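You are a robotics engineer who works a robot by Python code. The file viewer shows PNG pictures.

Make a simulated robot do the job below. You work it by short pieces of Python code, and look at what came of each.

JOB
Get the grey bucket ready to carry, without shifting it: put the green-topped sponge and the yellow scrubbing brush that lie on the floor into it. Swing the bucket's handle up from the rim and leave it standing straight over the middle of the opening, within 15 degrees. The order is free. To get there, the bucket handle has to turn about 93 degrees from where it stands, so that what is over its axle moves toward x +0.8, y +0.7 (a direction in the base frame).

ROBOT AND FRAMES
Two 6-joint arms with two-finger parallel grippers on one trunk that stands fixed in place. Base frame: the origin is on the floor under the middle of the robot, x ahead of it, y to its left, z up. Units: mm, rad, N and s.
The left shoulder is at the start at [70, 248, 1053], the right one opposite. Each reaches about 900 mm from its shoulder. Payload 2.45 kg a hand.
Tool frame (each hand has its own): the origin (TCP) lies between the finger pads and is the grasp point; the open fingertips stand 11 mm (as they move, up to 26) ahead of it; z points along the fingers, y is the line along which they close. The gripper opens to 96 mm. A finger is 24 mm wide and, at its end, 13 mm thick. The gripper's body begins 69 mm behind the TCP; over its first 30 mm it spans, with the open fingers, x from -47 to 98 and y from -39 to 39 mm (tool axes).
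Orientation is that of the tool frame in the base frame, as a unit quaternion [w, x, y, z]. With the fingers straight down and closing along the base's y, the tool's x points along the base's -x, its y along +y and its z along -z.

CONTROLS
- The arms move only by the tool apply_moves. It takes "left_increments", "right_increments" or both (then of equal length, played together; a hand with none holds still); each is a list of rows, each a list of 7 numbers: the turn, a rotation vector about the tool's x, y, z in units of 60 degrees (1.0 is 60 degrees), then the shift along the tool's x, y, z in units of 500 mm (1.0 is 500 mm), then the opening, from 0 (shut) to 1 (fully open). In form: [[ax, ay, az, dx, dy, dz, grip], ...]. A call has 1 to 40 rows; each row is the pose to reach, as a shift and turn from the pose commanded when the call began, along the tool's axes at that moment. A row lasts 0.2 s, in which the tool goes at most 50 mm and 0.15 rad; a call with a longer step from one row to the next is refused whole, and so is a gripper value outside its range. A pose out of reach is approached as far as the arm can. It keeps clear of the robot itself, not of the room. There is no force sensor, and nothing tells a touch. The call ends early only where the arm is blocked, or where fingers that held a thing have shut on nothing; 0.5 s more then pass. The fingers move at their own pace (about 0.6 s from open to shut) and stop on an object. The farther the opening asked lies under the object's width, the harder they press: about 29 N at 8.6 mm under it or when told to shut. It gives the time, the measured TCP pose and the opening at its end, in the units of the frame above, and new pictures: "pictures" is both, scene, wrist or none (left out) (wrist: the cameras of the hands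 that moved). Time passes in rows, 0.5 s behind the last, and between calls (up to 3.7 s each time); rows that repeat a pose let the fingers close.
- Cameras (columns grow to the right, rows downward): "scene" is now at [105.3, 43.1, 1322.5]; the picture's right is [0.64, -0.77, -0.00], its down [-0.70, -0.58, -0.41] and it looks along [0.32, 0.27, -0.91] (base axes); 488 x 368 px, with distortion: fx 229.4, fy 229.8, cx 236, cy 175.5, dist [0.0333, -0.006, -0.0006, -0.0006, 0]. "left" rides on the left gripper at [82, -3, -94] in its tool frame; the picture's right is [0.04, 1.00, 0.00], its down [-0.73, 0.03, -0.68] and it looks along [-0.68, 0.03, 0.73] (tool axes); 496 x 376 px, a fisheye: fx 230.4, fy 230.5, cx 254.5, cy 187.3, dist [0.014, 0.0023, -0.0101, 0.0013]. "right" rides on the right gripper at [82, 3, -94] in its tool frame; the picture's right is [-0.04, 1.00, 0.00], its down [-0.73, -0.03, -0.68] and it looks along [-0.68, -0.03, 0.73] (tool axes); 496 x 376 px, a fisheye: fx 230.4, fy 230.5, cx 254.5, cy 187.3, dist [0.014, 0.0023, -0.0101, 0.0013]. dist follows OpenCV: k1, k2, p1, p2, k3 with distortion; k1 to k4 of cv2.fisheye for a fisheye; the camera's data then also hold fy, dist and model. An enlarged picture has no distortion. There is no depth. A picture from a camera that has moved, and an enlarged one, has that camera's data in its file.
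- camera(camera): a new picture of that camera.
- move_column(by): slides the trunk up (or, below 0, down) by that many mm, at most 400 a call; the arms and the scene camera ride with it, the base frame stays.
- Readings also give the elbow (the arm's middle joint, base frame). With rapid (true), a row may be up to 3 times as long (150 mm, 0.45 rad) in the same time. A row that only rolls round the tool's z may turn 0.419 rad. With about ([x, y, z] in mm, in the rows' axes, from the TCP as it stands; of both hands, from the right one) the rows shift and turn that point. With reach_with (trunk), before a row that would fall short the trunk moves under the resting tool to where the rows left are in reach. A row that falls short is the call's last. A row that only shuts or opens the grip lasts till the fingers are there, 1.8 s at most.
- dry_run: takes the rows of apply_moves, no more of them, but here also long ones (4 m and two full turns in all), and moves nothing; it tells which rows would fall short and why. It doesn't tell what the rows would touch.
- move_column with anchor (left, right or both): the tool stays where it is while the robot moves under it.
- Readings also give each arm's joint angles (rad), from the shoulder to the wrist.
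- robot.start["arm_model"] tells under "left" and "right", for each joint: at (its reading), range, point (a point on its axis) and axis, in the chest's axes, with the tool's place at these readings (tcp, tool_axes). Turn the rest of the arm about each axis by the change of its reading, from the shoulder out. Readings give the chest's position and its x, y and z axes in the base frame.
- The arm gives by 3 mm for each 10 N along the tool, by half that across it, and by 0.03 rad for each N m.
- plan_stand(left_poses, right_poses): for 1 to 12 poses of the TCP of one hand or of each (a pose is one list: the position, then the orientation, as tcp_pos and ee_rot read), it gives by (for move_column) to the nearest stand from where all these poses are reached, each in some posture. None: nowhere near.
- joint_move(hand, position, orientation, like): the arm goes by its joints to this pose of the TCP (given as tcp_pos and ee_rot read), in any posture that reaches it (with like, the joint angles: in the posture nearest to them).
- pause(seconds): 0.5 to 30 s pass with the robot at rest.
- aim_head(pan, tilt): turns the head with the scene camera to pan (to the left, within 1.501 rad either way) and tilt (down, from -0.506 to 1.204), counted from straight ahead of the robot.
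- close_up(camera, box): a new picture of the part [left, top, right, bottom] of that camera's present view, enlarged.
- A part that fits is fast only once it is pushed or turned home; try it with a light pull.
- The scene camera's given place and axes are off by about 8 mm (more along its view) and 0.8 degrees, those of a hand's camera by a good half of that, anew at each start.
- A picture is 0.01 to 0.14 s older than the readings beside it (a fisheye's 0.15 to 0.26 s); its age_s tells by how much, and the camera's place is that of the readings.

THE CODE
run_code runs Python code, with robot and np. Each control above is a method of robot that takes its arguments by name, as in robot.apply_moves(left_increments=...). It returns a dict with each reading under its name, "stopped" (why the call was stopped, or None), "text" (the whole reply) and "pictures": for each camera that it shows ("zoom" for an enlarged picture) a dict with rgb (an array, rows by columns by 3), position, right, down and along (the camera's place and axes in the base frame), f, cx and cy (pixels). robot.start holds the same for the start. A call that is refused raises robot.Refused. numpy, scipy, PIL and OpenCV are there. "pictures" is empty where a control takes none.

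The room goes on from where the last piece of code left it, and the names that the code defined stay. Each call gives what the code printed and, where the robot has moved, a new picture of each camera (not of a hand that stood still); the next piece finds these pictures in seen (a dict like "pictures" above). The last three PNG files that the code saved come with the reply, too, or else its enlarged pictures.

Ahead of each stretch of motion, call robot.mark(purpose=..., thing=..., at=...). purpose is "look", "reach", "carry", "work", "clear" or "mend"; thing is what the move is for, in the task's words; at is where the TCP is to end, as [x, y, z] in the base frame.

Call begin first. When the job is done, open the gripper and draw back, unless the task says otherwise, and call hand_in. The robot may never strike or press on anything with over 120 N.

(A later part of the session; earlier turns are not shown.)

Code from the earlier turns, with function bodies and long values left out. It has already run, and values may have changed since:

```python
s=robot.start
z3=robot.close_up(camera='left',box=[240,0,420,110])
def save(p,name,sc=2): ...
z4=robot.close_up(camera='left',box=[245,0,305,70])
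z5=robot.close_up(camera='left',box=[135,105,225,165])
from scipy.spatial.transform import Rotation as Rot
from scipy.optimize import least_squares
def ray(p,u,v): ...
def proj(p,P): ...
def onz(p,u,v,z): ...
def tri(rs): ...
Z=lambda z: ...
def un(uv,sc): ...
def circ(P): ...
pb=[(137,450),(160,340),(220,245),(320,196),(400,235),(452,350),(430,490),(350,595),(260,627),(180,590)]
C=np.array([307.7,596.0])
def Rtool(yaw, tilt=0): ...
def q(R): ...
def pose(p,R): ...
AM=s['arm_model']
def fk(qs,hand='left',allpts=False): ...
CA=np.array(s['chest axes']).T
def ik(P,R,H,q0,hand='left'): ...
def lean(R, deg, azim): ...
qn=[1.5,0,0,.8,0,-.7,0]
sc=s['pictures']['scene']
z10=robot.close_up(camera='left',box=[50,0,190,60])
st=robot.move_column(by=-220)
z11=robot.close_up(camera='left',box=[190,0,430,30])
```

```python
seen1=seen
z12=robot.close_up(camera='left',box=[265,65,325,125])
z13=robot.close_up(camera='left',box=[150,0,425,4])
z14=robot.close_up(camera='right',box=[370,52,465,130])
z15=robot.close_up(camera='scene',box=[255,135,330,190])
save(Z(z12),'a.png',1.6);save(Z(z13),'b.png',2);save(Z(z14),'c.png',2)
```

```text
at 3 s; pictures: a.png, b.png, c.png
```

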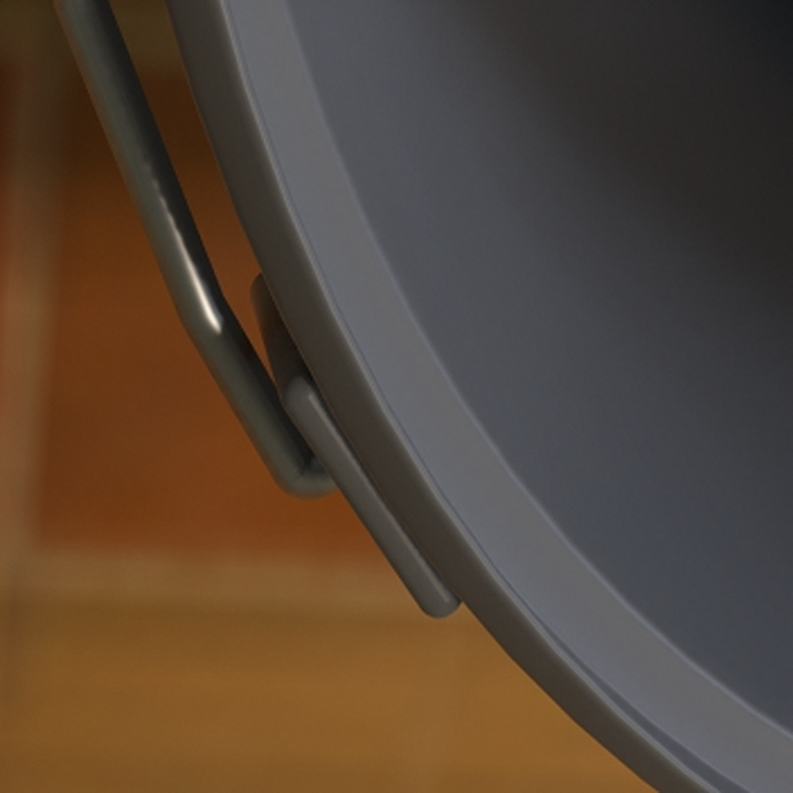

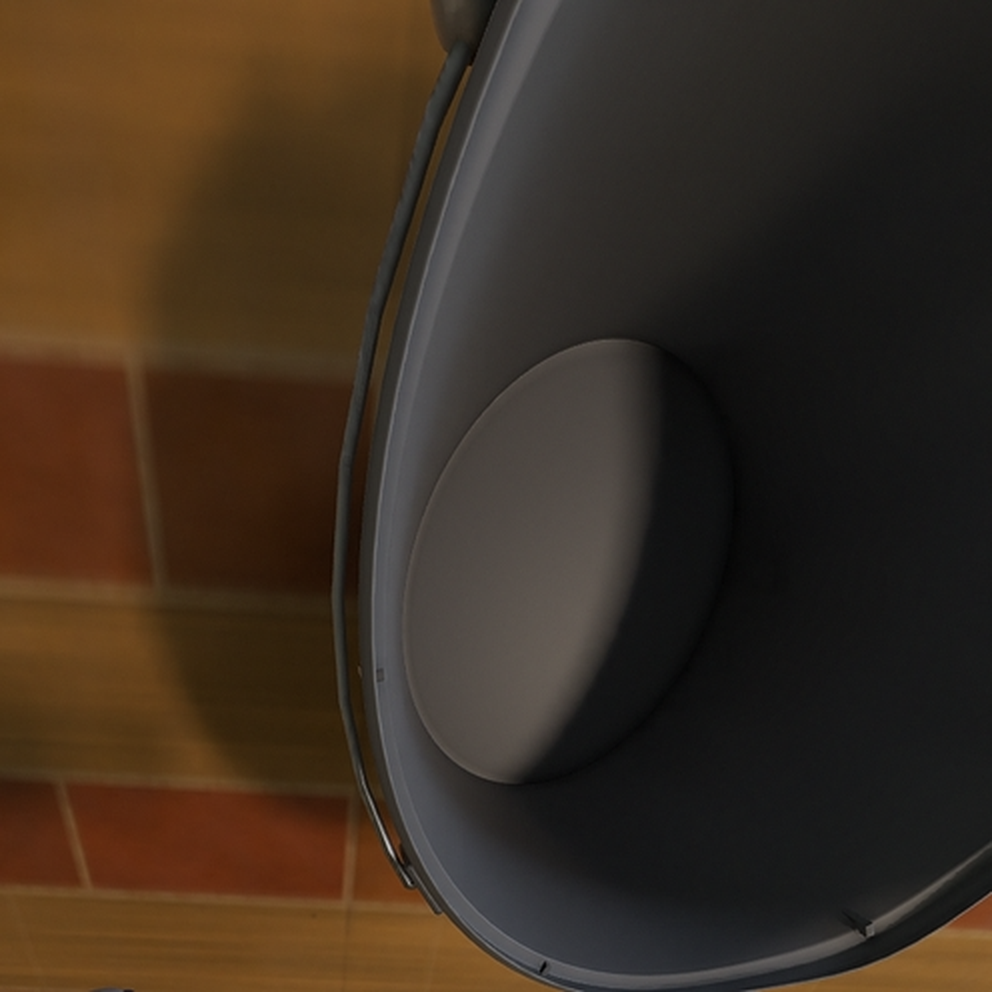

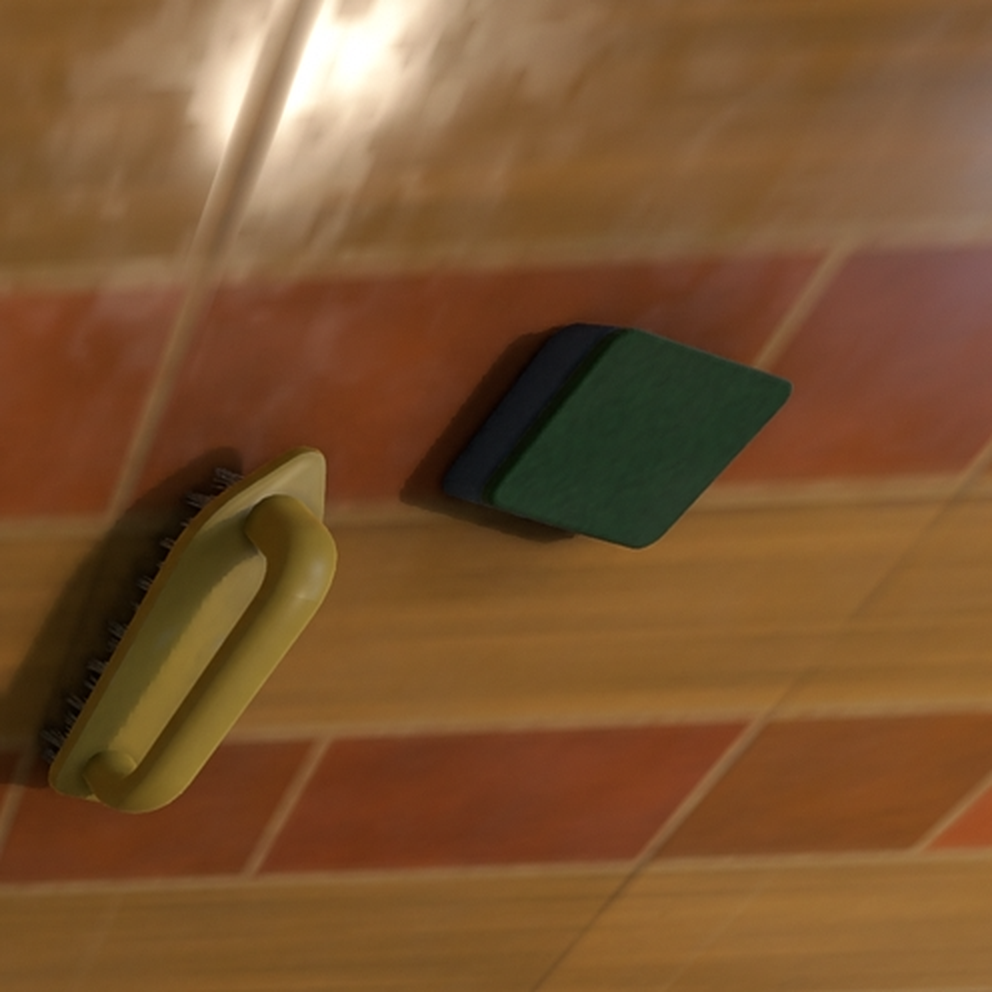

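```python
def pol(P): return (P.round(1),'r',round(np.linalg.norm(P[:2]-C),1),'az',round(np.degrees(np.arctan2(*(P[:2]-C)[::-1])),1))
for n,rs in dict(hinge=[ray(Z(z4),*un((362,681),1.6)),ray(Z(z12),*un((303,476),1.6))],
  lug=[ray(Z(z4),*un((408,727),1.6)),ray(Z(z12),*un((441,604),1.6))],
  gripend=[ray(Z(z3),*un((138,120),2)),ray(Z(z13),*un((461,47),2))],
  spout=[ray(Z(z3),*un((523,720),2)),ray(Z(z13),*un((869,929),2))],
  nub2=[ray(Z(z3),*un((249,760),2)),ray(Z(z13),*un((544,966),2))]).items():
    P,e=tri(rs);print(n,pol(P),e)
from scipy.spatial.transform import Slerp
from scipy.interpolate import PchipInterpolator
def Rq(qw): return Rot.from_quat([qw[1],qw[2],qw[3],qw[0]])
cmd={'p':np.array(st['left_tcp_pos']),'R':Rq(st['left_ee_rot']),'g':1.0}
def path(wps,step=40,rstep=0.12,ease=True,start=None):
    """smooth path through waypoints (p,R,g) from the commanded pose"""
    c=start or cmd
    W=[(c['p'],c['R'],c['g'])]+[(np.array(p,float),R,g) for p,R,g in wps]
    d=[max(np.linalg.norm(b[0]-a[0])/step,(a[1].inv()*b[1]).magnitude()/rstep,1e-3) for a,b in zip(W,W[1:])]
    t=np.r_[0,np.cumsum(d)]
    fp=PchipInterpolator(t,np.array([w[0] for w in W]));fr=Slerp(t,Rot.concatenate([w[1] for w in W]))
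    n=int(np.ceil(t[-1]+(1.5 if ease else 0)))
    while True:
        w=np.ones(n)
        if ease and n>=4: w[0]=.5;w[1]=.85;w[-2]=.75;w[-1]=.4
        ts=np.minimum(np.cumsum(w)/w.sum()*t[-1],t[-1])
        out=[(fp(x),fr(x),float(np.interp(x,t,[a[2] for a in W]))) for x in ts]
        A=[W[0]]+out
        if max(np.linalg.norm(b[0]-a[0]) for a,b in zip(A,A[1:]))<49 and max((a[1].inv()*b[1]).magnitude() for a,b in zip(A,A[1:]))<.147: return out
        n+=1
def rows(poses):
    Ri=cmd['R'].inv()
    return [[*map(float,(Ri*R).as_rotvec()/np.radians(60)),*map(float,Ri.apply(np.array(p)-cmd['p'])/500),float(np.clip(g,0,1))] for p,R,g in poses]
def go(poses,**kw):
    global st
    st=robot.apply_moves(left_increments=rows(poses),**kw)
    cmd.update(p=np.array(poses[-1][0],float),R=poses[-1][1],g=poses[-1][2])
    rep()
def rep():
    print('t',st['time_s'],'stopped',st['stopped'],'tcp',st['left_tcp_pos'],'err',(np.array(st['left_tcp_pos'])-cmd['p']).round(1),'roterr',np.degrees((Rq(st['left_ee_rot'])*cmd['R'].inv()).as_rotvec()).round(2),'w',st['left_gripper_width'],'q',st['left_joint angles'],'H',st['chest position'][2])
def col(by,**kw):
    global st
    st=robot.move_column(by=by,**kw)
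    if not kw: cmd['p']=cmd['p']+[0,0,by]
    rep()
def show_ik(poses,H=None,q0=None,every=1):
    qq=np.array(st['left_joint angles'] if q0 is None else q0);H=H or st['chest position'][2]
    for i,(p,R,g) in enumerate(poses):
        qq,e,pts=ik(np.array(p),R,H,qq)
        if i%every==0 or i==len(poses)-1: print(np.array(p).round(0),qq.round(2),round(e,1),'elbow',pts[3].round(0),'wrist',pts[5].round(0),round(g,2))
    return qq
Rs=lean(Rtool(75.5),4,0)
P1=path([((682,272,413),Rs,1.0)])
show_ik(P1)
print(robot.dry_run(left_increments=rows(P1))['text'])
P1b=path([((682,272,413),Rs,1.0),((688,272,335),Rs,1.0)])
print(robot.dry_run(left_increments=rows(P1b))['text'])
```

```text
hinge (array([401.1, 484.9, 251.7]), 'r', np.float64(145.2), 'az', np.float64(-50.0)) [0.665 0.665]
lug (array([408.1, 496.4, 261.5]), 'r', np.float64(141.5), 'az', np.float64(-44.8)) [0.234 0.234]
gripend (array([232.5, 470.9, 239.8]), 'r', np.float64(146.0), 'az', np.float64(-121.0)) [0.528 0.528]
spout (array([409.2, 682.6, 258.4]), 'r', np.float64(133.4), 'az', np.float64(40.5)) [0.305 0.305]
nub2 (array([432.9, 549.3, 257.5]), 'r', np.float64(133.7), 'az', np.float64(-20.5)) [0.207 0.207]
[416. 443. 372.] [ 1.85  0.64  0.    1.82 -1.7  -0.16  1.14] 0.0 elbow [367. 472. 886.] wrist [416. 444. 579.] 1.0
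[436. 430. 375.] [ 1.85  0.57  0.    1.79 -1.46 -0.14  1.06] 0.0 elbow [381. 451. 889.] wrist [435. 431. 582.] 1.0
[460. 414. 379.] [ 1.84  0.5   0.    1.75 -1.09 -0.13  0.87] 0.0 elbow [395. 427. 892.] wrist [458. 416. 586.] 1.0
[485. 399. 383.] [ 1.84  0.43  0.    1.7  -0.71 -0.14  0.67] 0.0 elbow [406. 404. 893.] wrist [481. 401. 589.] 1.0
[509. 383. 386.] [ 1.83  0.37  0.    1.64 -0.43 -0.17  0.57] 0.0 elbow [415. 382. 893.] wrist [504. 386. 593.] 1.0
[533. 368. 390.] [ 1.82  0.31  0.    1.58 -0.25 -0.21  0.56] 0.0 elbow [423. 362. 892.] wrist [527. 370. 597.] 1.0
[557. 352. 394.] [ 1.81  0.25  0.    1.51 -0.14 -0.26  0.62] 0.0 elbow [429. 342. 889.] wrist [550. 355. 600.] 1.0
[581. 336. 398.] [ 1.79  0.2   0.    1.43 -0.08 -0.32  0.71] 0.0 elbow [434. 324. 884.] wrist [572. 339. 604.] 1.0
[606. 321. 401.] [ 1.77  0.16  0.    1.34 -0.04 -0.38  0.83] 0.0 elbow [438. 307. 878.] wrist [595. 323. 608.] 1.0
[630. 305. 405.] [ 1.75  0.12  0.    1.24 -0.01 -0.45  0.97] 0.0 elbow [441. 292. 869.] wrist [618. 307. 611.] 1.0
[654. 290. 409.] [ 1.72  0.08  0.    1.13 -0.   -0.52  1.11] 0.0 elbow [443. 278. 857.] wrist [641. 291. 615.] 1.0
[672. 278. 412.] [ 1.69  0.05  0.    1.03 -0.   -0.59  1.22] 0.0 elbow [444. 268. 846.] wrist [658. 279. 618.] 1.0
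[682. 272. 413.] [ 1.67  0.04  0.    0.97 -0.   -0.62  1.28] 0.0 elbow [445. 264. 839.] wrist [668. 272. 619.] 1.0
every row is in reach
every row is in reach
at 3 s; pictures: scene
```

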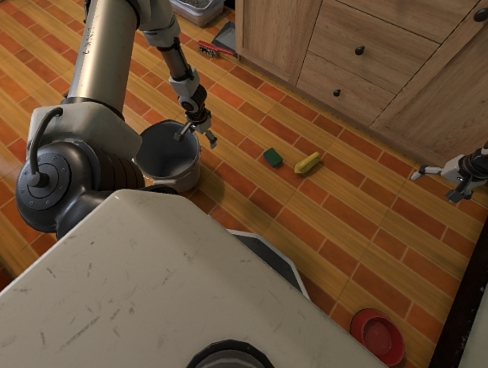

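```python
go(path([((683,272,405),Rs,1.0)]))
col(-313)
print(st['text'])
```

```text
t 7.0 stopped None tcp [681.6, 272.4, 408.0] err [-1.4  0.4  3. ] roterr [ 0.14 -0.1  -0.13] w 95.9 q [1.676, 0.04, 0.0, 1.005, -0.007, -0.593, 1.279] H 832.5
t 11.4 stopped None tcp [681.7, 272.4, 96.2] err [-1.3  0.4  4.2] roterr [ 0.14 -0.1  -0.13] w 95.9 q [1.674, 0.038, 0.0, 0.998, -0.007, -0.599, 1.281] H 520.8
time_s: 11.4
left_tcp_pos: [681.7, 272.4, 96.2]
left_ee_rot: [0.029, -0.611, 0.791, -0.021]
left_gripper_width: 95.9
left_joint angles: [1.674, 0.038, 0.0, 0.998, -0.007, -0.599, 1.281]
left_elbow: [446.5, 262.7, 528.0]
right_tcp_pos: [678.4, -247.4, 137.2]
right_ee_rot: [0.0, 0.0, 1.0, -0.001]
right_gripper_width: 96.2
right_joint angles: [1.751, 0.0, 0.0, 1.014, -0.002, -0.733, 0.002]
right_elbow: [443.5, -246.4, 558.7]
trunk travel left (down, up): [-4.0, 836.0]
chest position: [1.7, -0.3, 520.8]
chest axes: [[1.0, 0.0, -0.0053], [0.0, 1.0, -0.0001], [0.0053, 0.0001, 1.0]]
head pan, tilt: [0.698, 1.138]
at 11 s; pictures: scene, right, left
```

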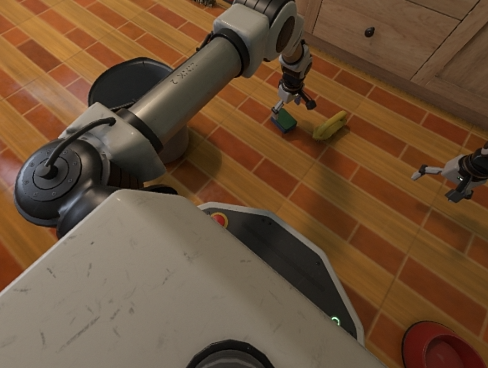

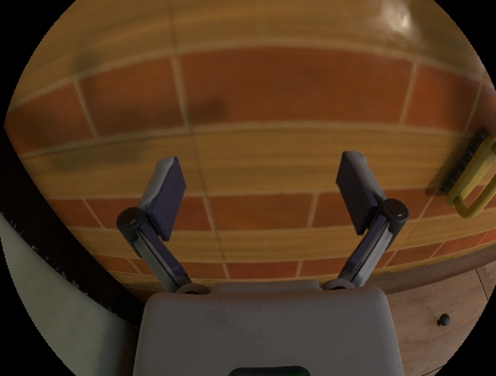

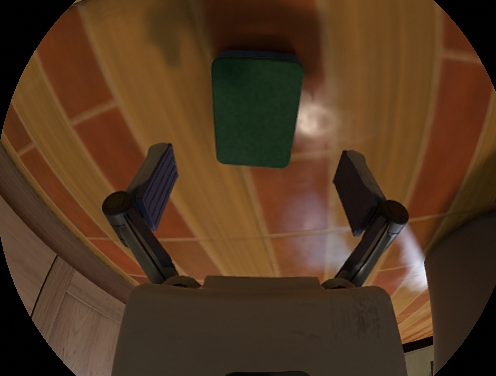

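```python
seen2=seen
L=seen['left']
for h in (24,28):
    Q=np.array([onz(L,*uv,h) for uv in [(211,57),(304,62),(289,168),(217,164)]]);print(Q,Q.mean(0))
z16=robot.close_up(camera='right',box=[435,120,496,225])
z17=robot.close_up(camera='scene',box=[300,100,360,150])
z18=robot.close_up(camera='left',box=[95,135,225,295])
save(Z(z16),'a.png',1.6);save(Z(z17),'b.png',1.6);save(Z(z18),'c.png',1.6)
```

```text
[[706.288 213.462  24.   ]
 [642.935 229.974  24.   ]
 [666.447 323.668  24.   ]
 [731.444 308.219  24.   ]] [686.779 268.831  24.   ]
[[705.114 212.894  28.   ]
 [643.295 229.007  28.   ]
 [666.238 320.434  28.   ]
 [729.662 305.359  28.   ]] [686.077 266.923  28.   ]
at 11 s; pictures: a.png, b.png, c.png
```

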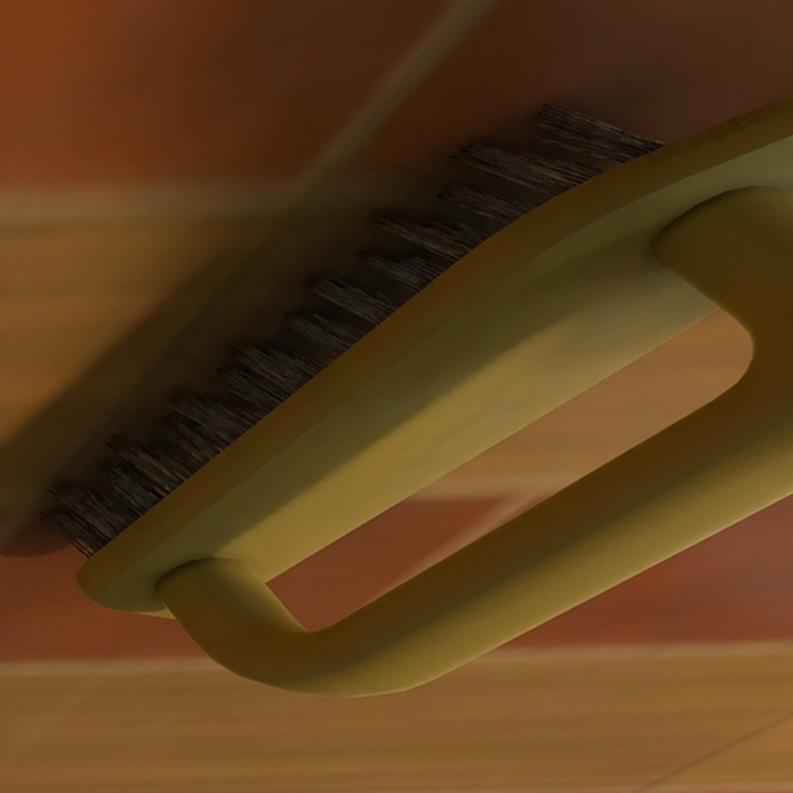

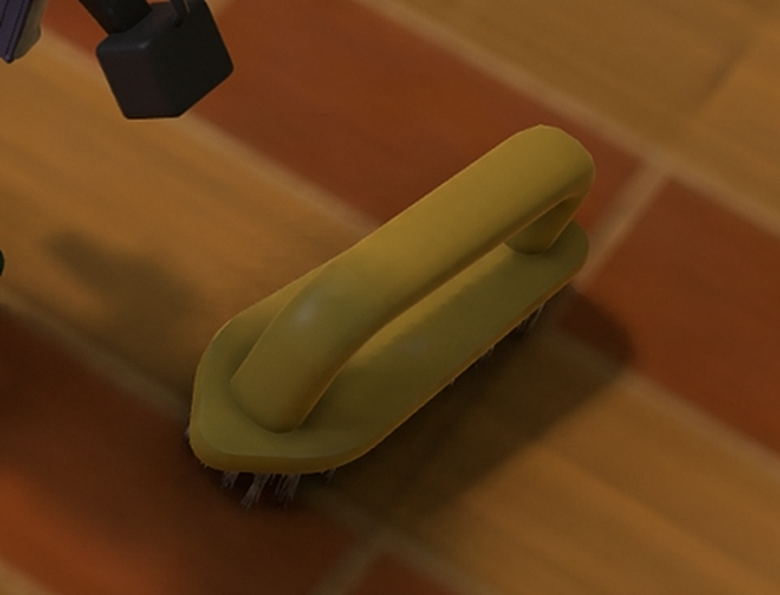

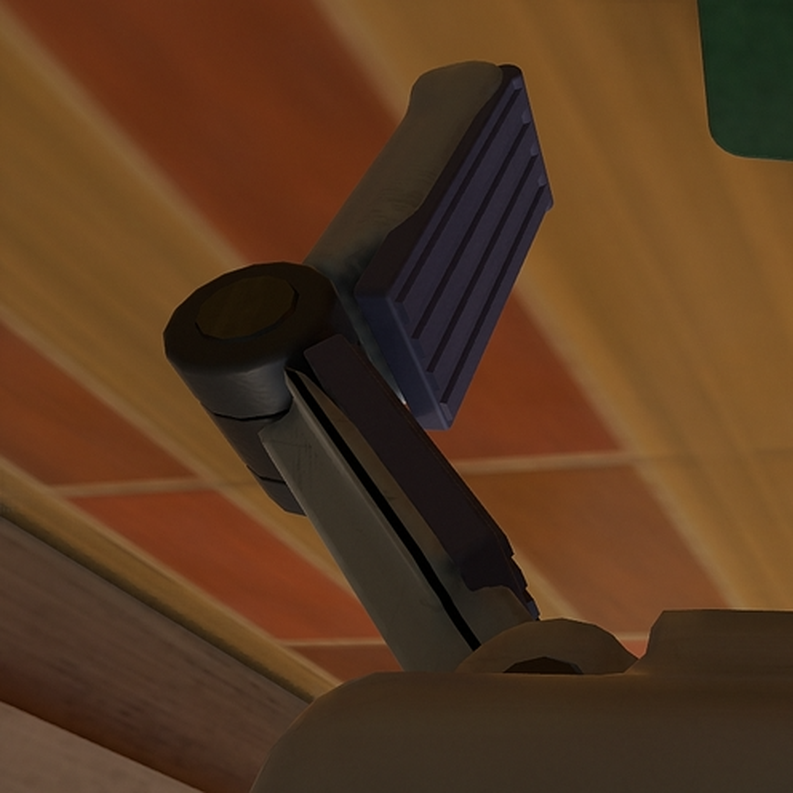

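```python
def sync():
    cmd['p']=np.array(st['left_tcp_pos'],float)
sync()
pg=np.array([686.8,268.5,28.5])
P=path([(pg,Rs,0.92)],step=30)
go(P+[(pg,Rs,0.56)])
```

```text
t 13.4 stopped None tcp [686.2, 267.6, 29.5] err [-0.6 -0.9  1. ] roterr [ 0.07 -0.01 -0.22] w 55.8 q [1.457, 0.031, 0.0, 0.719, 0.009, -0.663, 1.278] H 520.8
at 13 s; pictures: scene, left
```

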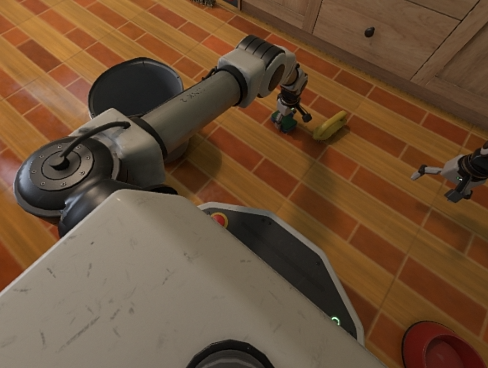

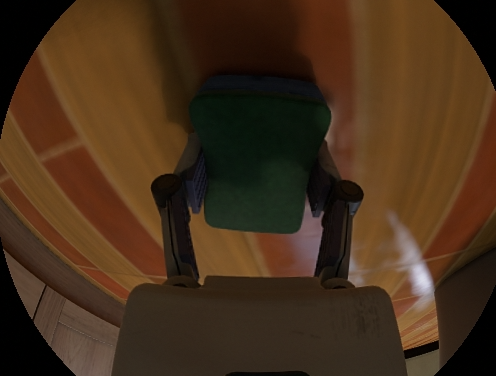

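```python
def leanv(R,tx,ty):
    n=np.hypot(tx,ty)
    return lean(R,np.degrees(np.arcsin(n)),np.degrees(np.arctan2(ty,tx))) if n>0 else R
for H in (785,):
    c0=dict(p=cmd['p']+[0,0,H-520.8],R=cmd['R'],g=cmd['g'])
    Y=Rtool(75.5);g=.56
    W=[((520,430,335),leanv(Y,.03,-.1),g),((370,560,330),leanv(Y,.03,-.2),g),((310,604,280),leanv(Y,-.03,-.2),g),((304,608,200),leanv(Y,-.12,-.1),g),((300,608,120),leanv(Y,-.08,0),g),((298,608,35),leanv(Y,0,.03),g)]
    P=path(W,start=c0,step=36)
    show_ik(P,H=H)
```

```text
[675. 281. 298.] [ 1.49  0.06  0.    0.81  0.03 -0.62  1.24] 0.0 elbow [440. 269. 725.] wrist [661. 283. 504.] 0.56
[654. 302. 306.] [ 1.57  0.1   0.    0.97  0.05 -0.54  1.17] 0.0 elbow [442. 286. 753.] wrist [641. 306. 512.] 0.56
[629. 327. 315.] [ 1.63  0.16  0.    1.12  0.08 -0.46  1.09] 0.0 elbow [440. 308. 778.] wrist [617. 334. 521.] 0.56
[604. 351. 323.] [ 1.69  0.23  0.    1.25  0.09 -0.4   1.01] 0.0 elbow [435. 333. 797.] wrist [593. 362. 529.] 0.56
[578. 376. 329.] [ 1.73  0.3   0.    1.34  0.08 -0.36  0.94] 0.0 elbow [427. 360. 812.] wrist [569. 390. 535.] 0.56
[552. 400. 333.] [ 1.77  0.38  0.    1.42  0.05 -0.32  0.89] 0.0 elbow [416. 388. 823.] wrist [545. 417. 539.] 0.56
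[526. 424. 335.] [ 1.79  0.47  0.    1.49  0.   -0.3   0.86] 0.0 elbow [402. 418. 829.] wrist [520. 444. 540.] 0.56
[500. 448. 335.] [ 1.82  0.56  0.    1.53 -0.06 -0.28  0.83] 0.0 elbow [384. 449. 832.] wrist [494. 472. 540.] 0.56
[472. 473. 335.] [ 1.84  0.67  0.    1.57 -0.15 -0.27  0.82] 0.0 elbow [361. 481. 833.] wrist [466. 500. 539.] 0.56
[445. 498. 334.] [ 1.86  0.78  0.    1.6  -0.27 -0.28  0.83] 0.0 elbow [333. 512. 832.] wrist [439. 528. 538.] 0.56
[417. 521. 333.] [ 1.89  0.89  0.    1.61 -0.39 -0.3   0.84] 0.0 elbow [302. 541. 829.] wrist [411. 556. 536.] 0.56
[390. 544. 331.] [ 1.92  1.    0.    1.61 -0.5  -0.33  0.85] 0.0 elbow [268. 565. 824.] wrist [384. 582. 534.] 0.56
[364. 564. 329.] [ 1.95  1.11  0.    1.6  -0.6  -0.38  0.85] 0.0 elbow [235. 585. 818.] wrist [359. 606. 531.] 0.56
[335. 586. 313.] [ 1.9   1.16  0.    1.55 -0.57 -0.4   0.76] 0.0 elbow [219. 593. 805.] wrist [335. 628. 516.] 0.56
[313. 602. 288.] [ 1.76  1.13  0.    1.47 -0.28 -0.39  0.48] 0.0 elbow [232. 588. 786.] wrist [317. 644. 490.] 0.56
[307. 606. 258.] [ 1.6   1.02  0.    1.4   0.03 -0.37  0.27] 0.0 elbow [265. 569. 761.] wrist [319. 641. 461.] 0.56
[305. 608. 220.] [ 1.43  0.9   0.    1.29  0.31 -0.37  0.12] 0.0 elbow [295. 543. 722.] wrist [325. 633. 424.] 0.56
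[303. 608. 183.] [ 1.29  0.81  0.    1.19  0.53 -0.36  0.01] 0.0 elbow [308. 520. 682.] wrist [326. 624. 388.] 0.56
[301. 608. 148.] [ 1.15  0.74  0.    1.09  0.76 -0.35 -0.13] 0.0 elbow [310. 500. 644.] wrist [320. 615. 353.] 0.56
[300. 608. 112.] [ 1.02  0.67  0.    0.96  0.93 -0.36 -0.19] 0.0 elbow [303. 481. 604.] wrist [315. 607. 318.] 0.56
[299. 608.  76.] [ 0.86  0.61  0.    0.77  1.04 -0.41 -0.18] 0.0 elbow [281. 464. 561.] wrist [307. 605. 283.] 0.56
[298. 608.  49.] [ 0.71  0.57  0.    0.55  1.04 -0.46 -0.07] 0.0 elbow [250. 451. 524.] wrist [301. 603. 256.] 0.56
[298. 608.  35.] [ 0.57  0.55  0.    0.32  0.97 -0.52  0.1 ] 0.0 elbow [215. 443. 498.] wrist [298. 602. 242.] 0.56
at 13 s; pictures: none, as the robot has not moved
```

```python
def boxpts(x,y,z,n=4):
    return np.array([[a,b,c] for a in np.linspace(*x,n) for b in np.linspace(*y,n) for c in np.linspace(*z,n)])
def hull(w):
    h=w/2
    return dict(body=boxpts((-47,100),(-39,39),(-115,-69)),upper=np.array([[55*np.cos(a),55*np.sin(a),z] for a in np.linspace(0,6.28,16) for z in np.linspace(-250,-115,8)]),
                fing=boxpts((-12,12),(-h-13,h+13),(-10,24)),knuck=boxpts((-17,17),(-h-22,h+22),(-40,-8)))
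def clear_in(p,R,parts):
    out={}
    for n,pts in parts.items():
        Q=R.apply(pts)+p;r=np.linalg.norm(Q[:,:2]-C,axis=1);z=Q[:,2]
        ri=100+28*np.clip(z,0,262)/245
        dh=np.where(r<ri,ri-r,np.where(r>160,r-160,0))
        out[n]=int(np.hypot(dh,np.clip(z-263,0,None)).min())
    return out
H=758
c0=dict(p=cmd['p']+[0,0,H-520.8],R=cmd['R'],g=cmd['g'])
Wsp=[((520,430,330),leanv(Y,.03,-.1),g),((385,555,332),leanv(Y,.03,-.18),g),((312,610,285),leanv(Y,-.03,-.17),g),((302,616,200),leanv(Y,-.08,-.1),g),((300,618,120),leanv(Y,-.05,-.02),g),((299,618,38),leanv(Y,0.01,.03),g)]
P=path(Wsp,start=c0,step=36)
show_ik(P,H=H)
parts=hull(60);parts['obj']=boxpts((-48,48),(-32,32),(0,30))
for p,R,_ in P[6:]: print(p.round(0),clear_in(p,R,parts))
```

```text
[675. 280. 273.] [ 1.5   0.05  0.    0.81  0.03 -0.62  1.24] 0.0 elbow [440. 269. 700.] wrist [661. 281. 479.] 0.56
[655. 300. 284.] [ 1.58  0.1   0.    0.98  0.05 -0.54  1.18] 0.0 elbow [442. 284. 730.] wrist [643. 303. 490.] 0.56
[632. 323. 297.] [ 1.65  0.15  0.    1.14  0.06 -0.47  1.11] 0.0 elbow [441. 305. 758.] wrist [620. 329. 503.] 0.56
[608. 346. 308.] [ 1.72  0.22  0.    1.26  0.07 -0.41  1.04] 0.0 elbow [436. 329. 781.] wrist [598. 356. 514.] 0.56
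[584. 369. 318.] [ 1.77  0.29  0.    1.36  0.05 -0.37  0.99] 0.0 elbow [428. 355. 798.] wrist [575. 382. 524.] 0.56
[560. 392. 325.] [ 1.81  0.37  0.    1.44  0.   -0.34  0.96] 0.0 elbow [416. 383. 811.] wrist [552. 408. 530.] 0.56
[536. 415. 329.] [ 1.84  0.45  0.    1.51 -0.07 -0.32  0.95] 0.0 elbow [402. 412. 820.] wrist [529. 434. 535.] 0.56
[511. 438. 330.] [ 1.87  0.54  0.    1.56 -0.16 -0.3   0.95] 0.0 elbow [385. 442. 824.] wrist [505. 460. 536.] 0.56
[486. 463. 331.] [ 1.9   0.64  0.    1.6  -0.27 -0.29  0.97] 0.0 elbow [363. 474. 826.] wrist [480. 487. 536.] 0.56
[461. 487. 331.] [ 1.93  0.75  0.    1.63 -0.41 -0.3   1.  ] 0.0 elbow [336. 505. 825.] wrist [454. 515. 536.] 0.56
[435. 511. 332.] [ 1.96  0.87  0.    1.64 -0.56 -0.33  1.04] 0.0 elbow [304. 535. 822.] wrist [429. 542. 536.] 0.56
[410. 534. 332.] [ 2.01  0.99  0.    1.65 -0.7  -0.38  1.07] 0.0 elbow [268. 563. 817.] wrist [403. 568. 536.] 0.56
[384. 555. 332.] [ 2.07  1.12  0.    1.65 -0.84 -0.44  1.1 ] 0.0 elbow [227. 586. 809.] wrist [378. 593. 535.] 0.56
[356. 578. 324.] [ 2.1   1.23  0.    1.63 -0.96 -0.51  1.11] 0.0 elbow [192. 602. 795.] wrist [354. 614. 528.] 0.56
[328. 599. 306.] [ 2.06  1.28  0.    1.58 -0.95 -0.52  1.03] 0.0 elbow [176. 609. 781.] wrist [330. 635. 510.] 0.56
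[312. 610. 284.] [ 1.92  1.23  0.    1.52 -0.73 -0.45  0.84] 0.0 elbow [197. 602. 773.] wrist [318. 645. 488.] 0.56
[306. 613. 254.] [ 1.74  1.11  0.    1.46 -0.38 -0.36  0.59] 0.0 elbow [238. 585. 755.] wrist [317. 643. 458.] 0.56
[303. 615. 216.] [ 1.54  0.98  0.    1.37  0.09 -0.32  0.24] 0.0 elbow [275. 561. 721.] wrist [317. 639. 421.] 0.56
[301. 617. 181.] [ 1.39  0.89  0.    1.28  0.46 -0.32 -0.01] 0.0 elbow [295. 540. 684.] wrist [316. 633. 386.] 0.56
[300. 618. 147.] [ 1.25  0.81  0.    1.18  0.76 -0.33 -0.21] 0.0 elbow [304. 520. 646.] wrist [313. 627. 353.] 0.56
[300. 618. 112.] [ 1.11  0.74  0.    1.06  0.97 -0.35 -0.31] 0.0 elbow [304. 501. 607.] wrist [309. 621. 318.] 0.56
[299. 618.  78.] [ 0.97  0.67  0.    0.91  1.11 -0.39 -0.34] 0.0 elbow [293. 482. 566.] wrist [303. 617. 284.] 0.56
[299. 618.  52.] [ 0.85  0.63  0.    0.77  1.15 -0.42 -0.3 ] 0.0 elbow [277. 469. 535.] wrist [299. 614. 258.] 0.56
[299. 618.  38.] [ 0.78  0.6   0.    0.67  1.15 -0.43 -0.24] 0.0 elbow [264. 462. 517.] wrist [297. 612. 245.] 0.56
[536. 415. 329.] {'body': 147, 'upper': 187, 'fing': 97, 'knuck': 103, 'obj': 91}
[511. 438. 330.] {'body': 135, 'upper': 179, 'fing': 68, 'knuck': 82, 'obj': 62}
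[486. 463. 331.] {'body': 129, 'upper': 175, 'fing': 45, 'knuck': 71, 'obj': 37}
[461. 487. 331.] {'body': 128, 'upper': 174, 'fing': 40, 'knuck': 70, 'obj': 30}
[435. 511. 332.] {'body': 129, 'upper': 174, 'fing': 42, 'knuck': 73, 'obj': 31}
[410. 534. 332.] {'body': 130, 'upper': 175, 'fing': 44, 'knuck': 75, 'obj': 32}
[384. 555. 332.] {'body': 131, 'upper': 176, 'fing': 46, 'knuck': 77, 'obj': 35}
[356. 578. 324.] {'body': 126, 'upper': 171, 'fing': 51, 'knuck': 73, 'obj': 45}
[328. 599. 306.] {'body': 113, 'upper': 154, 'fing': 68, 'knuck': 74, 'obj': 58}
[312. 610. 284.] {'body': 93, 'upper': 131, 'fing': 80, 'knuck': 73, 'obj': 61}
[306. 613. 254.] {'body': 68, 'upper': 105, 'fing': 71, 'knuck': 62, 'obj': 53}
[303. 615. 216.] {'body': 46, 'upper': 74, 'fing': 62, 'knuck': 54, 'obj': 45}
[301. 617. 181.] {'body': 42, 'upper': 52, 'fing': 55, 'knuck': 49, 'obj': 39}
[300. 618. 147.] {'body': 35, 'upper': 47, 'fing': 50, 'knuck': 44, 'obj': 33}
[300. 618. 112.] {'body': 28, 'upper': 47, 'fing': 45, 'knuck': 39, 'obj': 28}
[299. 618.  78.] {'body': 21, 'upper': 44, 'fing': 41, 'knuck': 35, 'obj': 23}
[299. 618.  52.] {'body': 16, 'upper': 42, 'fing': 38, 'knuck': 31, 'obj': 20}
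[299. 618.  38.] {'body': 13, 'upper': 41, 'fing': 36, 'knuck': 30, 'obj': 19}
at 13 s; pictures: none, as the robot has not moved
```

```python
robot.mark(purpose='carry',thing='green-topped sponge',at=[299,618,38])
col(237)
sync()
print(robot.dry_run(left_increments=rows(path(Wsp,step=36)))['text'])
pb2=[(404,620),(420,515),(470,425),(540,360),(610,339),(690,372),(735,490),(710,625),(640,725),(570,772),(510,783),(435,735)]
for h in (0,5,10,15):
    print(h,circ(np.array([onz(Z(z3),*un(p,2),h) for p in pb])),circ(np.array([onz(Z(z13),*un(p,2),h) for p in pb2])))
```

```text
t 17.1 stopped None tcp [687.5, 267.6, 263.2] err [ 0.7 -0.9 -2.3] roterr [ 0.23 -0.03 -0.28] w 55.2 q [1.464, 0.031, 0.0, 0.737, 0.007, -0.653, 1.278] H 754.9
every row is in reach
0 (array([307.991, 597.267]), np.float64(101.4), np.float64(0.98)) (array([307.393, 599.363]), np.float64(102.6), np.float64(1.27))
5 (array([308.09 , 596.174]), np.float64(100.7), np.float64(0.97)) (array([307.557, 597.734]), np.float64(101.5), np.float64(1.26))
10 (array([308.189, 595.081]), np.float64(99.9), np.float64(0.96)) (array([307.721, 596.104]), np.float64(100.4), np.float64(1.24))
15 (array([308.289, 593.988]), np.float64(99.2), np.float64(0.96)) (array([307.885, 594.475]), np.float64(99.3), np.float64(1.23))
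at 17 s; pictures: scene, right, left
```

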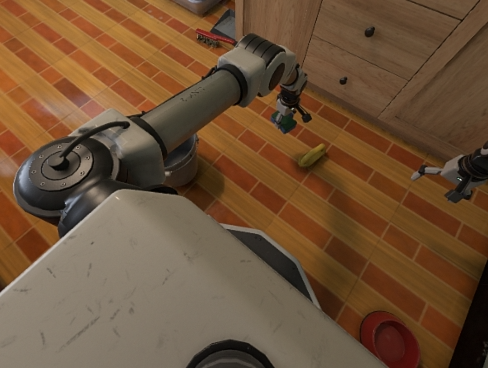

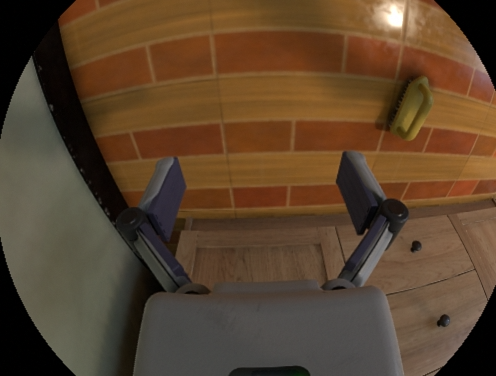

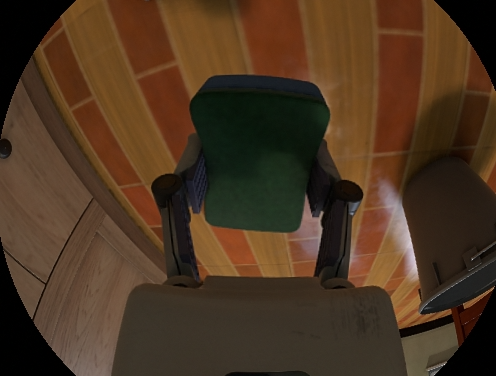

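```python
z19=robot.close_up(camera='left',box=[440,150,496,300])
z20=robot.close_up(camera='left',box=[70,0,230,20])
save(Z(z19),'a.png',2);save(Z(z20),'b.png',2)
print(proj(Z(z19),np.array([[197,500,240],[232.5,471,240],[401,485,252.]]))*2)
```

```text
[[1197.203  300.298]
 [1178.695  275.709]
 [ 715.759  318.36 ]]
at 17 s; pictures: a.png, b.png
```

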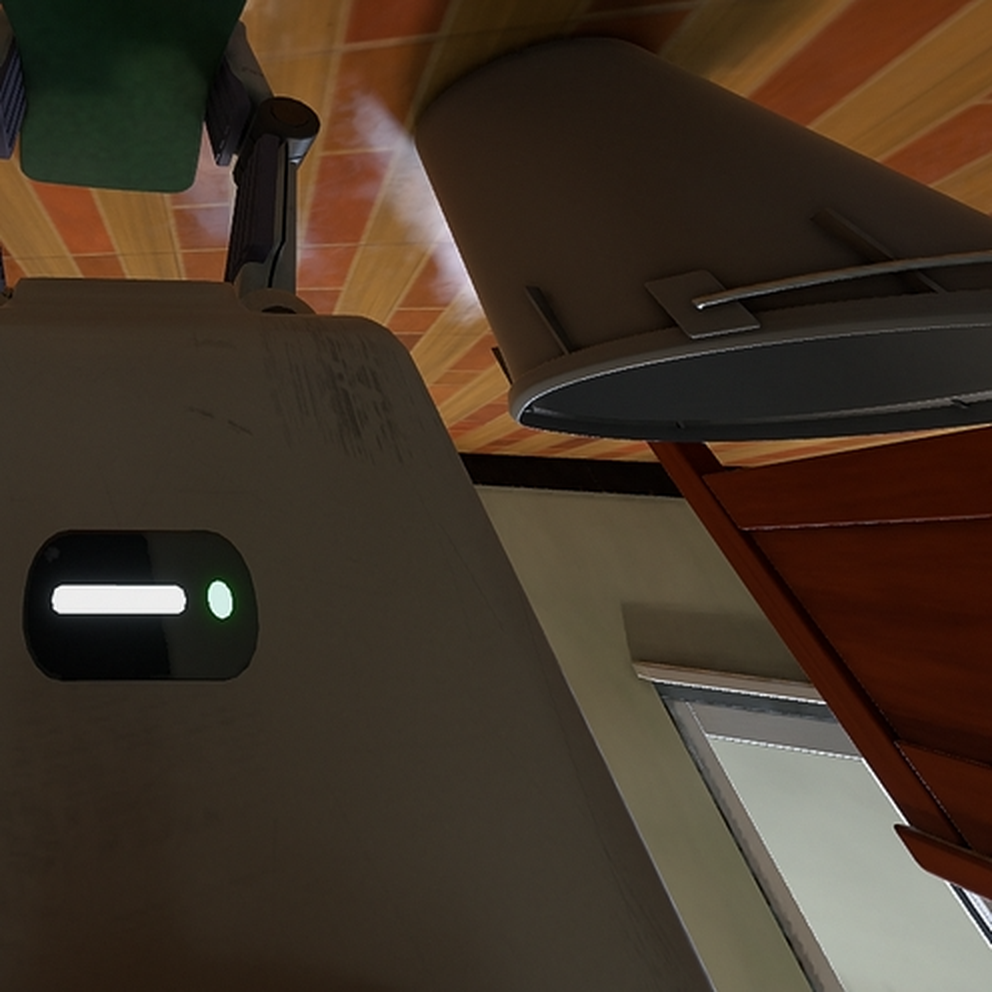

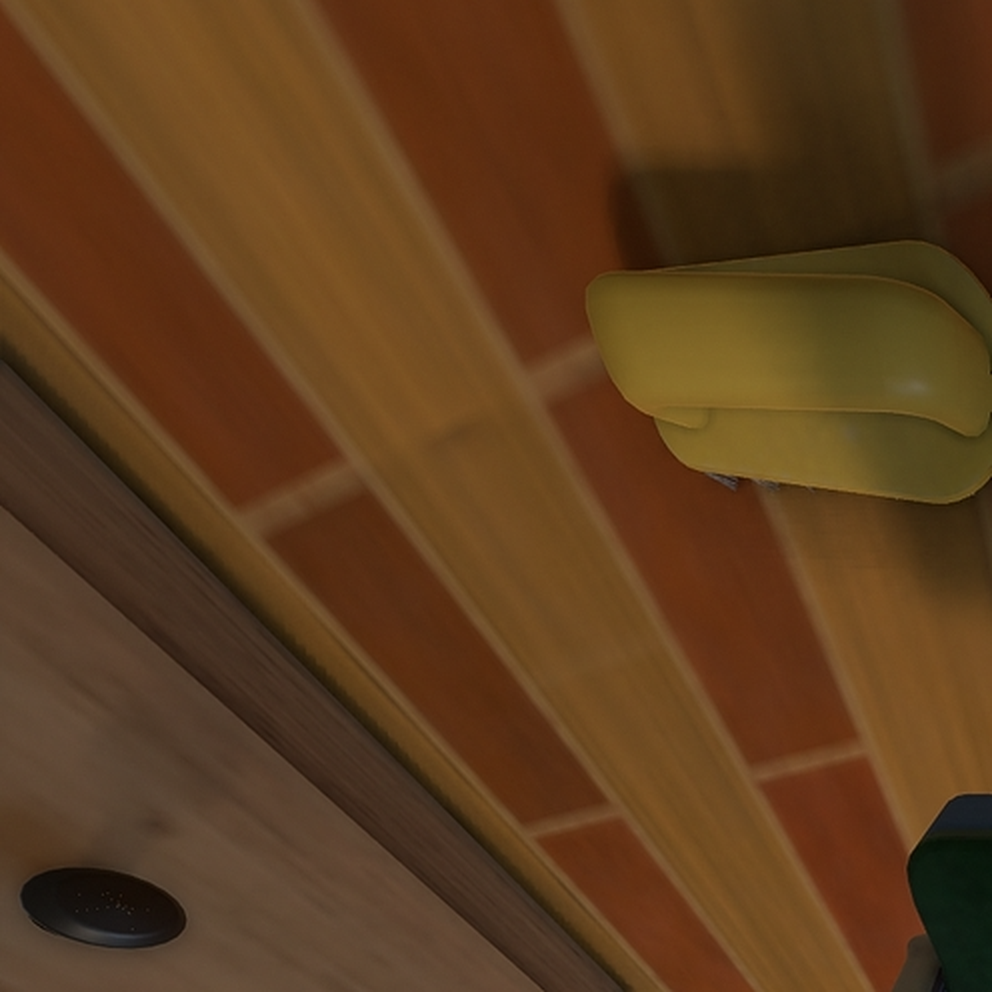

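```python
P_,e=tri([ray(Z(z4),*un((362,681),1.6)),ray(Z(z12),*un((303,476),1.6)),ray(Z(z19),*un((699,304),2))]);print('hinge',pol(P_),e)
print('red furniture foot',onz(sc,0,218,0),onz(sc,35,260,0))
Wsp[-1]=((299,618,42),Wsp[-1][1],g)
P=path(Wsp,step=36)
k=[i for i,p in enumerate(P) if p[0][2]<235][0]
go(P[:k+1]); Prest=P[k+1:]
```

```text
hinge (array([402.8, 485.5, 244.5]), 'r', np.float64(145.8), 'az', np.float64(-49.3)) [0.875 1.153 0.737]
red furniture foot [-501.595 1292.588    0.   ] [-498.679  934.973    0.   ]
t 21.0 stopped None tcp [303.5, 614.7, 225.4] err [-0.2 -0.1 -3.7] roterr [ 0.11 -0.21 -0.23] w 55.2 q [1.625, 1.045, 0.0, 1.428, -0.117, -0.302, 0.386] H 754.7
at 21 s; pictures: scene, left
```

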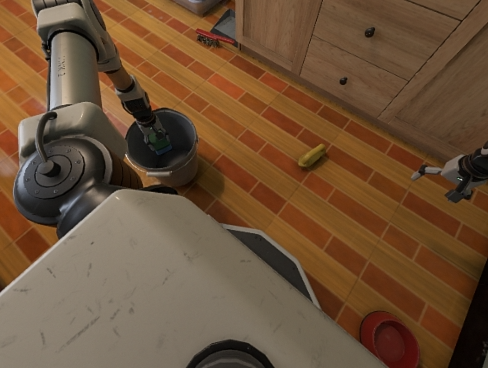

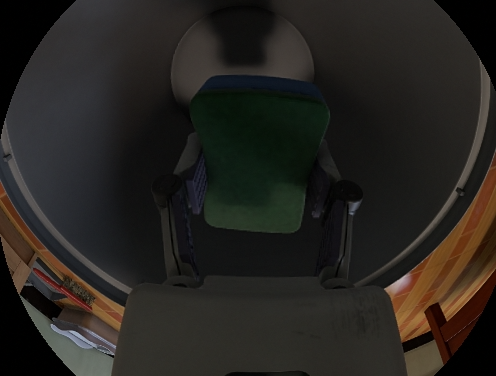

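```python
L=seen['left'];seen3=seen
for h in (0,10): print(circ(np.array([onz(L,*p,h) for p in [(171,75),(178,45),(200,19),(243,6),(285,19),(307,45),(314,72),(176,100)]])))
z21=robot.close_up(camera='scene',box=[120,85,205,195])
z22=robot.close_up(camera='scene',box=[135,152,190,190])
z23=robot.close_up(camera='left',box=[250,0,440,20])
save(Z(z21),'a.png',2);save(Z(z22),'b.png',2);save(Z(z23),'c.png',1.6)
```

```text
(array([308.393, 589.687]), np.float64(102.5), np.float64(0.23))
(array([307.885, 588.359]), np.float64(99.4), np.float64(0.22))
at 21 s; pictures: a.png, b.png, c.png
```

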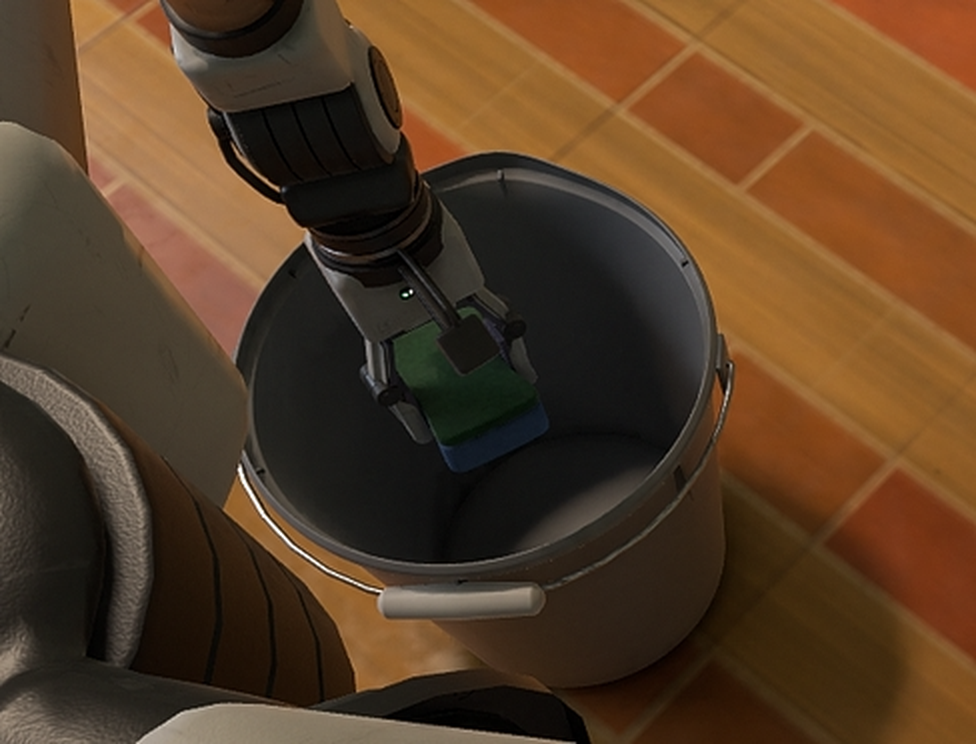

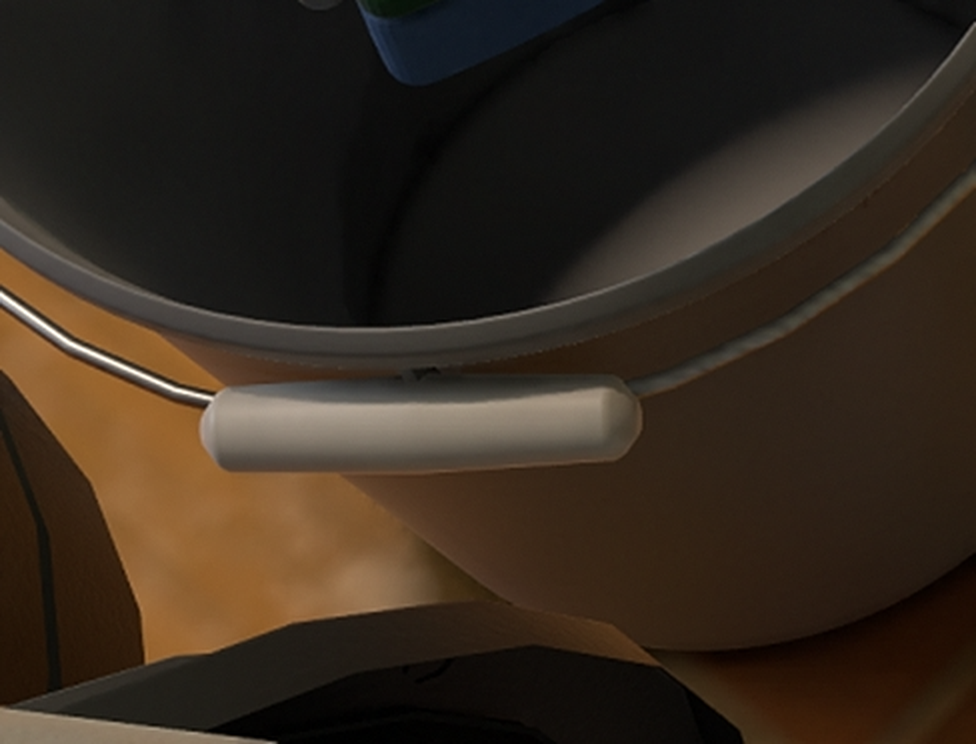

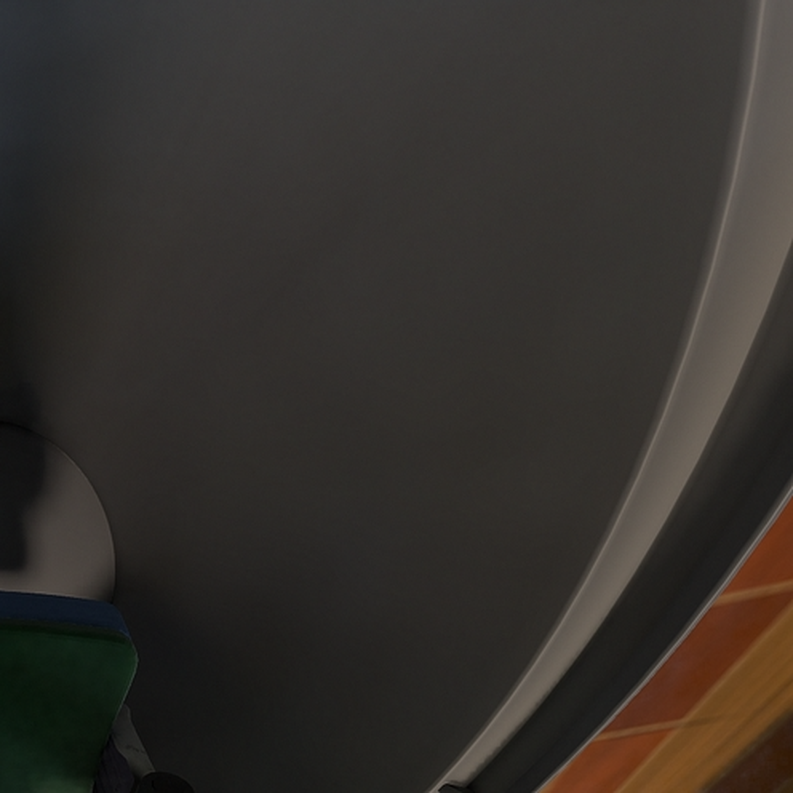

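```python
def plane(p,a,b,sc):
    o,d1=ray(p,*un(a,sc));_,d2=ray(p,*un(b,sc));n=np.cross(d1,d2);return o,n/np.linalg.norm(n)
def mid(p1,p2):
    n=p1[1]+p2[1]*np.sign(p1[1]@p2[1]);return p1[0],n/np.linalg.norm(n)
A1=plane(Z(z20),(620,272),(880,277),2);A2=plane(Z(z20),(680,407),(880,411),2)
B1=plane(Z(z16),(340,625),(730,388),1.6);B2=plane(Z(z16),(430,683),(790,495),1.6)
def atx(pa,pb,x): return np.linalg.solve(np.array([pa[1],pb[1],[1,0,0]]),[pa[1]@pa[0],pb[1]@pb[0],x])
for x in (730,765,800):
    Pm=atx(mid(A1,A2),mid(B1,B2),x)
    print(Pm,'half width',abs((Pm-A1[0])@A1[1]).round(1),'half height',abs((Pm-B1[0])@B1[1]).round(1))
print('base',[onz(Z(z20),*un(u,2),28).round(0) for u in [(915,241),(940,503),(690,468),(655,420)]])
print('tip',tri([ray(Z(z14),*un((315,449),2)),ray(Z(z5),*un((222,368),1.6))]))
print('rear',onz(Z(z14),*un((75,796),2),28),onz(Z(z20),*un((603,350),2),58))
```

```text
[730.    111.262  70.401] half width 13.2 half height 10.1
[765.    102.666  70.663] half width 13.3 half height 9.9
[800.     94.071  70.925] half width 13.3 half height 9.6
base [array([716.,  82.,  28.]), array([731., 144.,  28.]), array([838., 109.,  28.]), array([844.,  94.,  28.])]
tip (array([681.193, 127.308,  27.342]), array([2.729, 2.729]))
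rear [839.815  84.493  28.   ] [834.087  84.579  58.   ]
at 21 s; pictures: none, as the robot has not moved
```

```python
sync()
Wd=[((301,614,130),leanv(Y,-.05,-.03),g),((300,614,41),leanv(Y,0.01,.02),g)]
P=path(Wd,step=34)
print(robot.dry_run(left_increments=rows(P))['text'])
go(P)
for t in (16,20,24):
    print(t,ik(np.array([762,106.5,74]),lean(Rtool(-13.8),t,-13.8),520,qn)[:2])
```

```text
every row is in reach
t 23.3 stopped None tcp [301.3, 615.9, 46.1] err [1.3 1.9 5.1] roterr [ 0.01  0.02 -0.04] w 55.2 q [0.855, 0.627, 0.0, 0.784, 1.216, -0.41, -0.361] H 754.7
16 (array([ 1.283, -0.185,  0.   ,  0.182, -0.045, -0.818, -0.045]), np.float64(6.023558178468588))
20 (array([ 1.375, -0.186,  0.   ,  0.406, -0.024, -0.624, -0.047]), np.float64(3.54191780587864e-12))
24 (array([ 1.447, -0.188,  0.   ,  0.596,  0.003, -0.435, -0.061]), np.float64(2.663423687341255e-13))
at 23 s; pictures: scene, left
```

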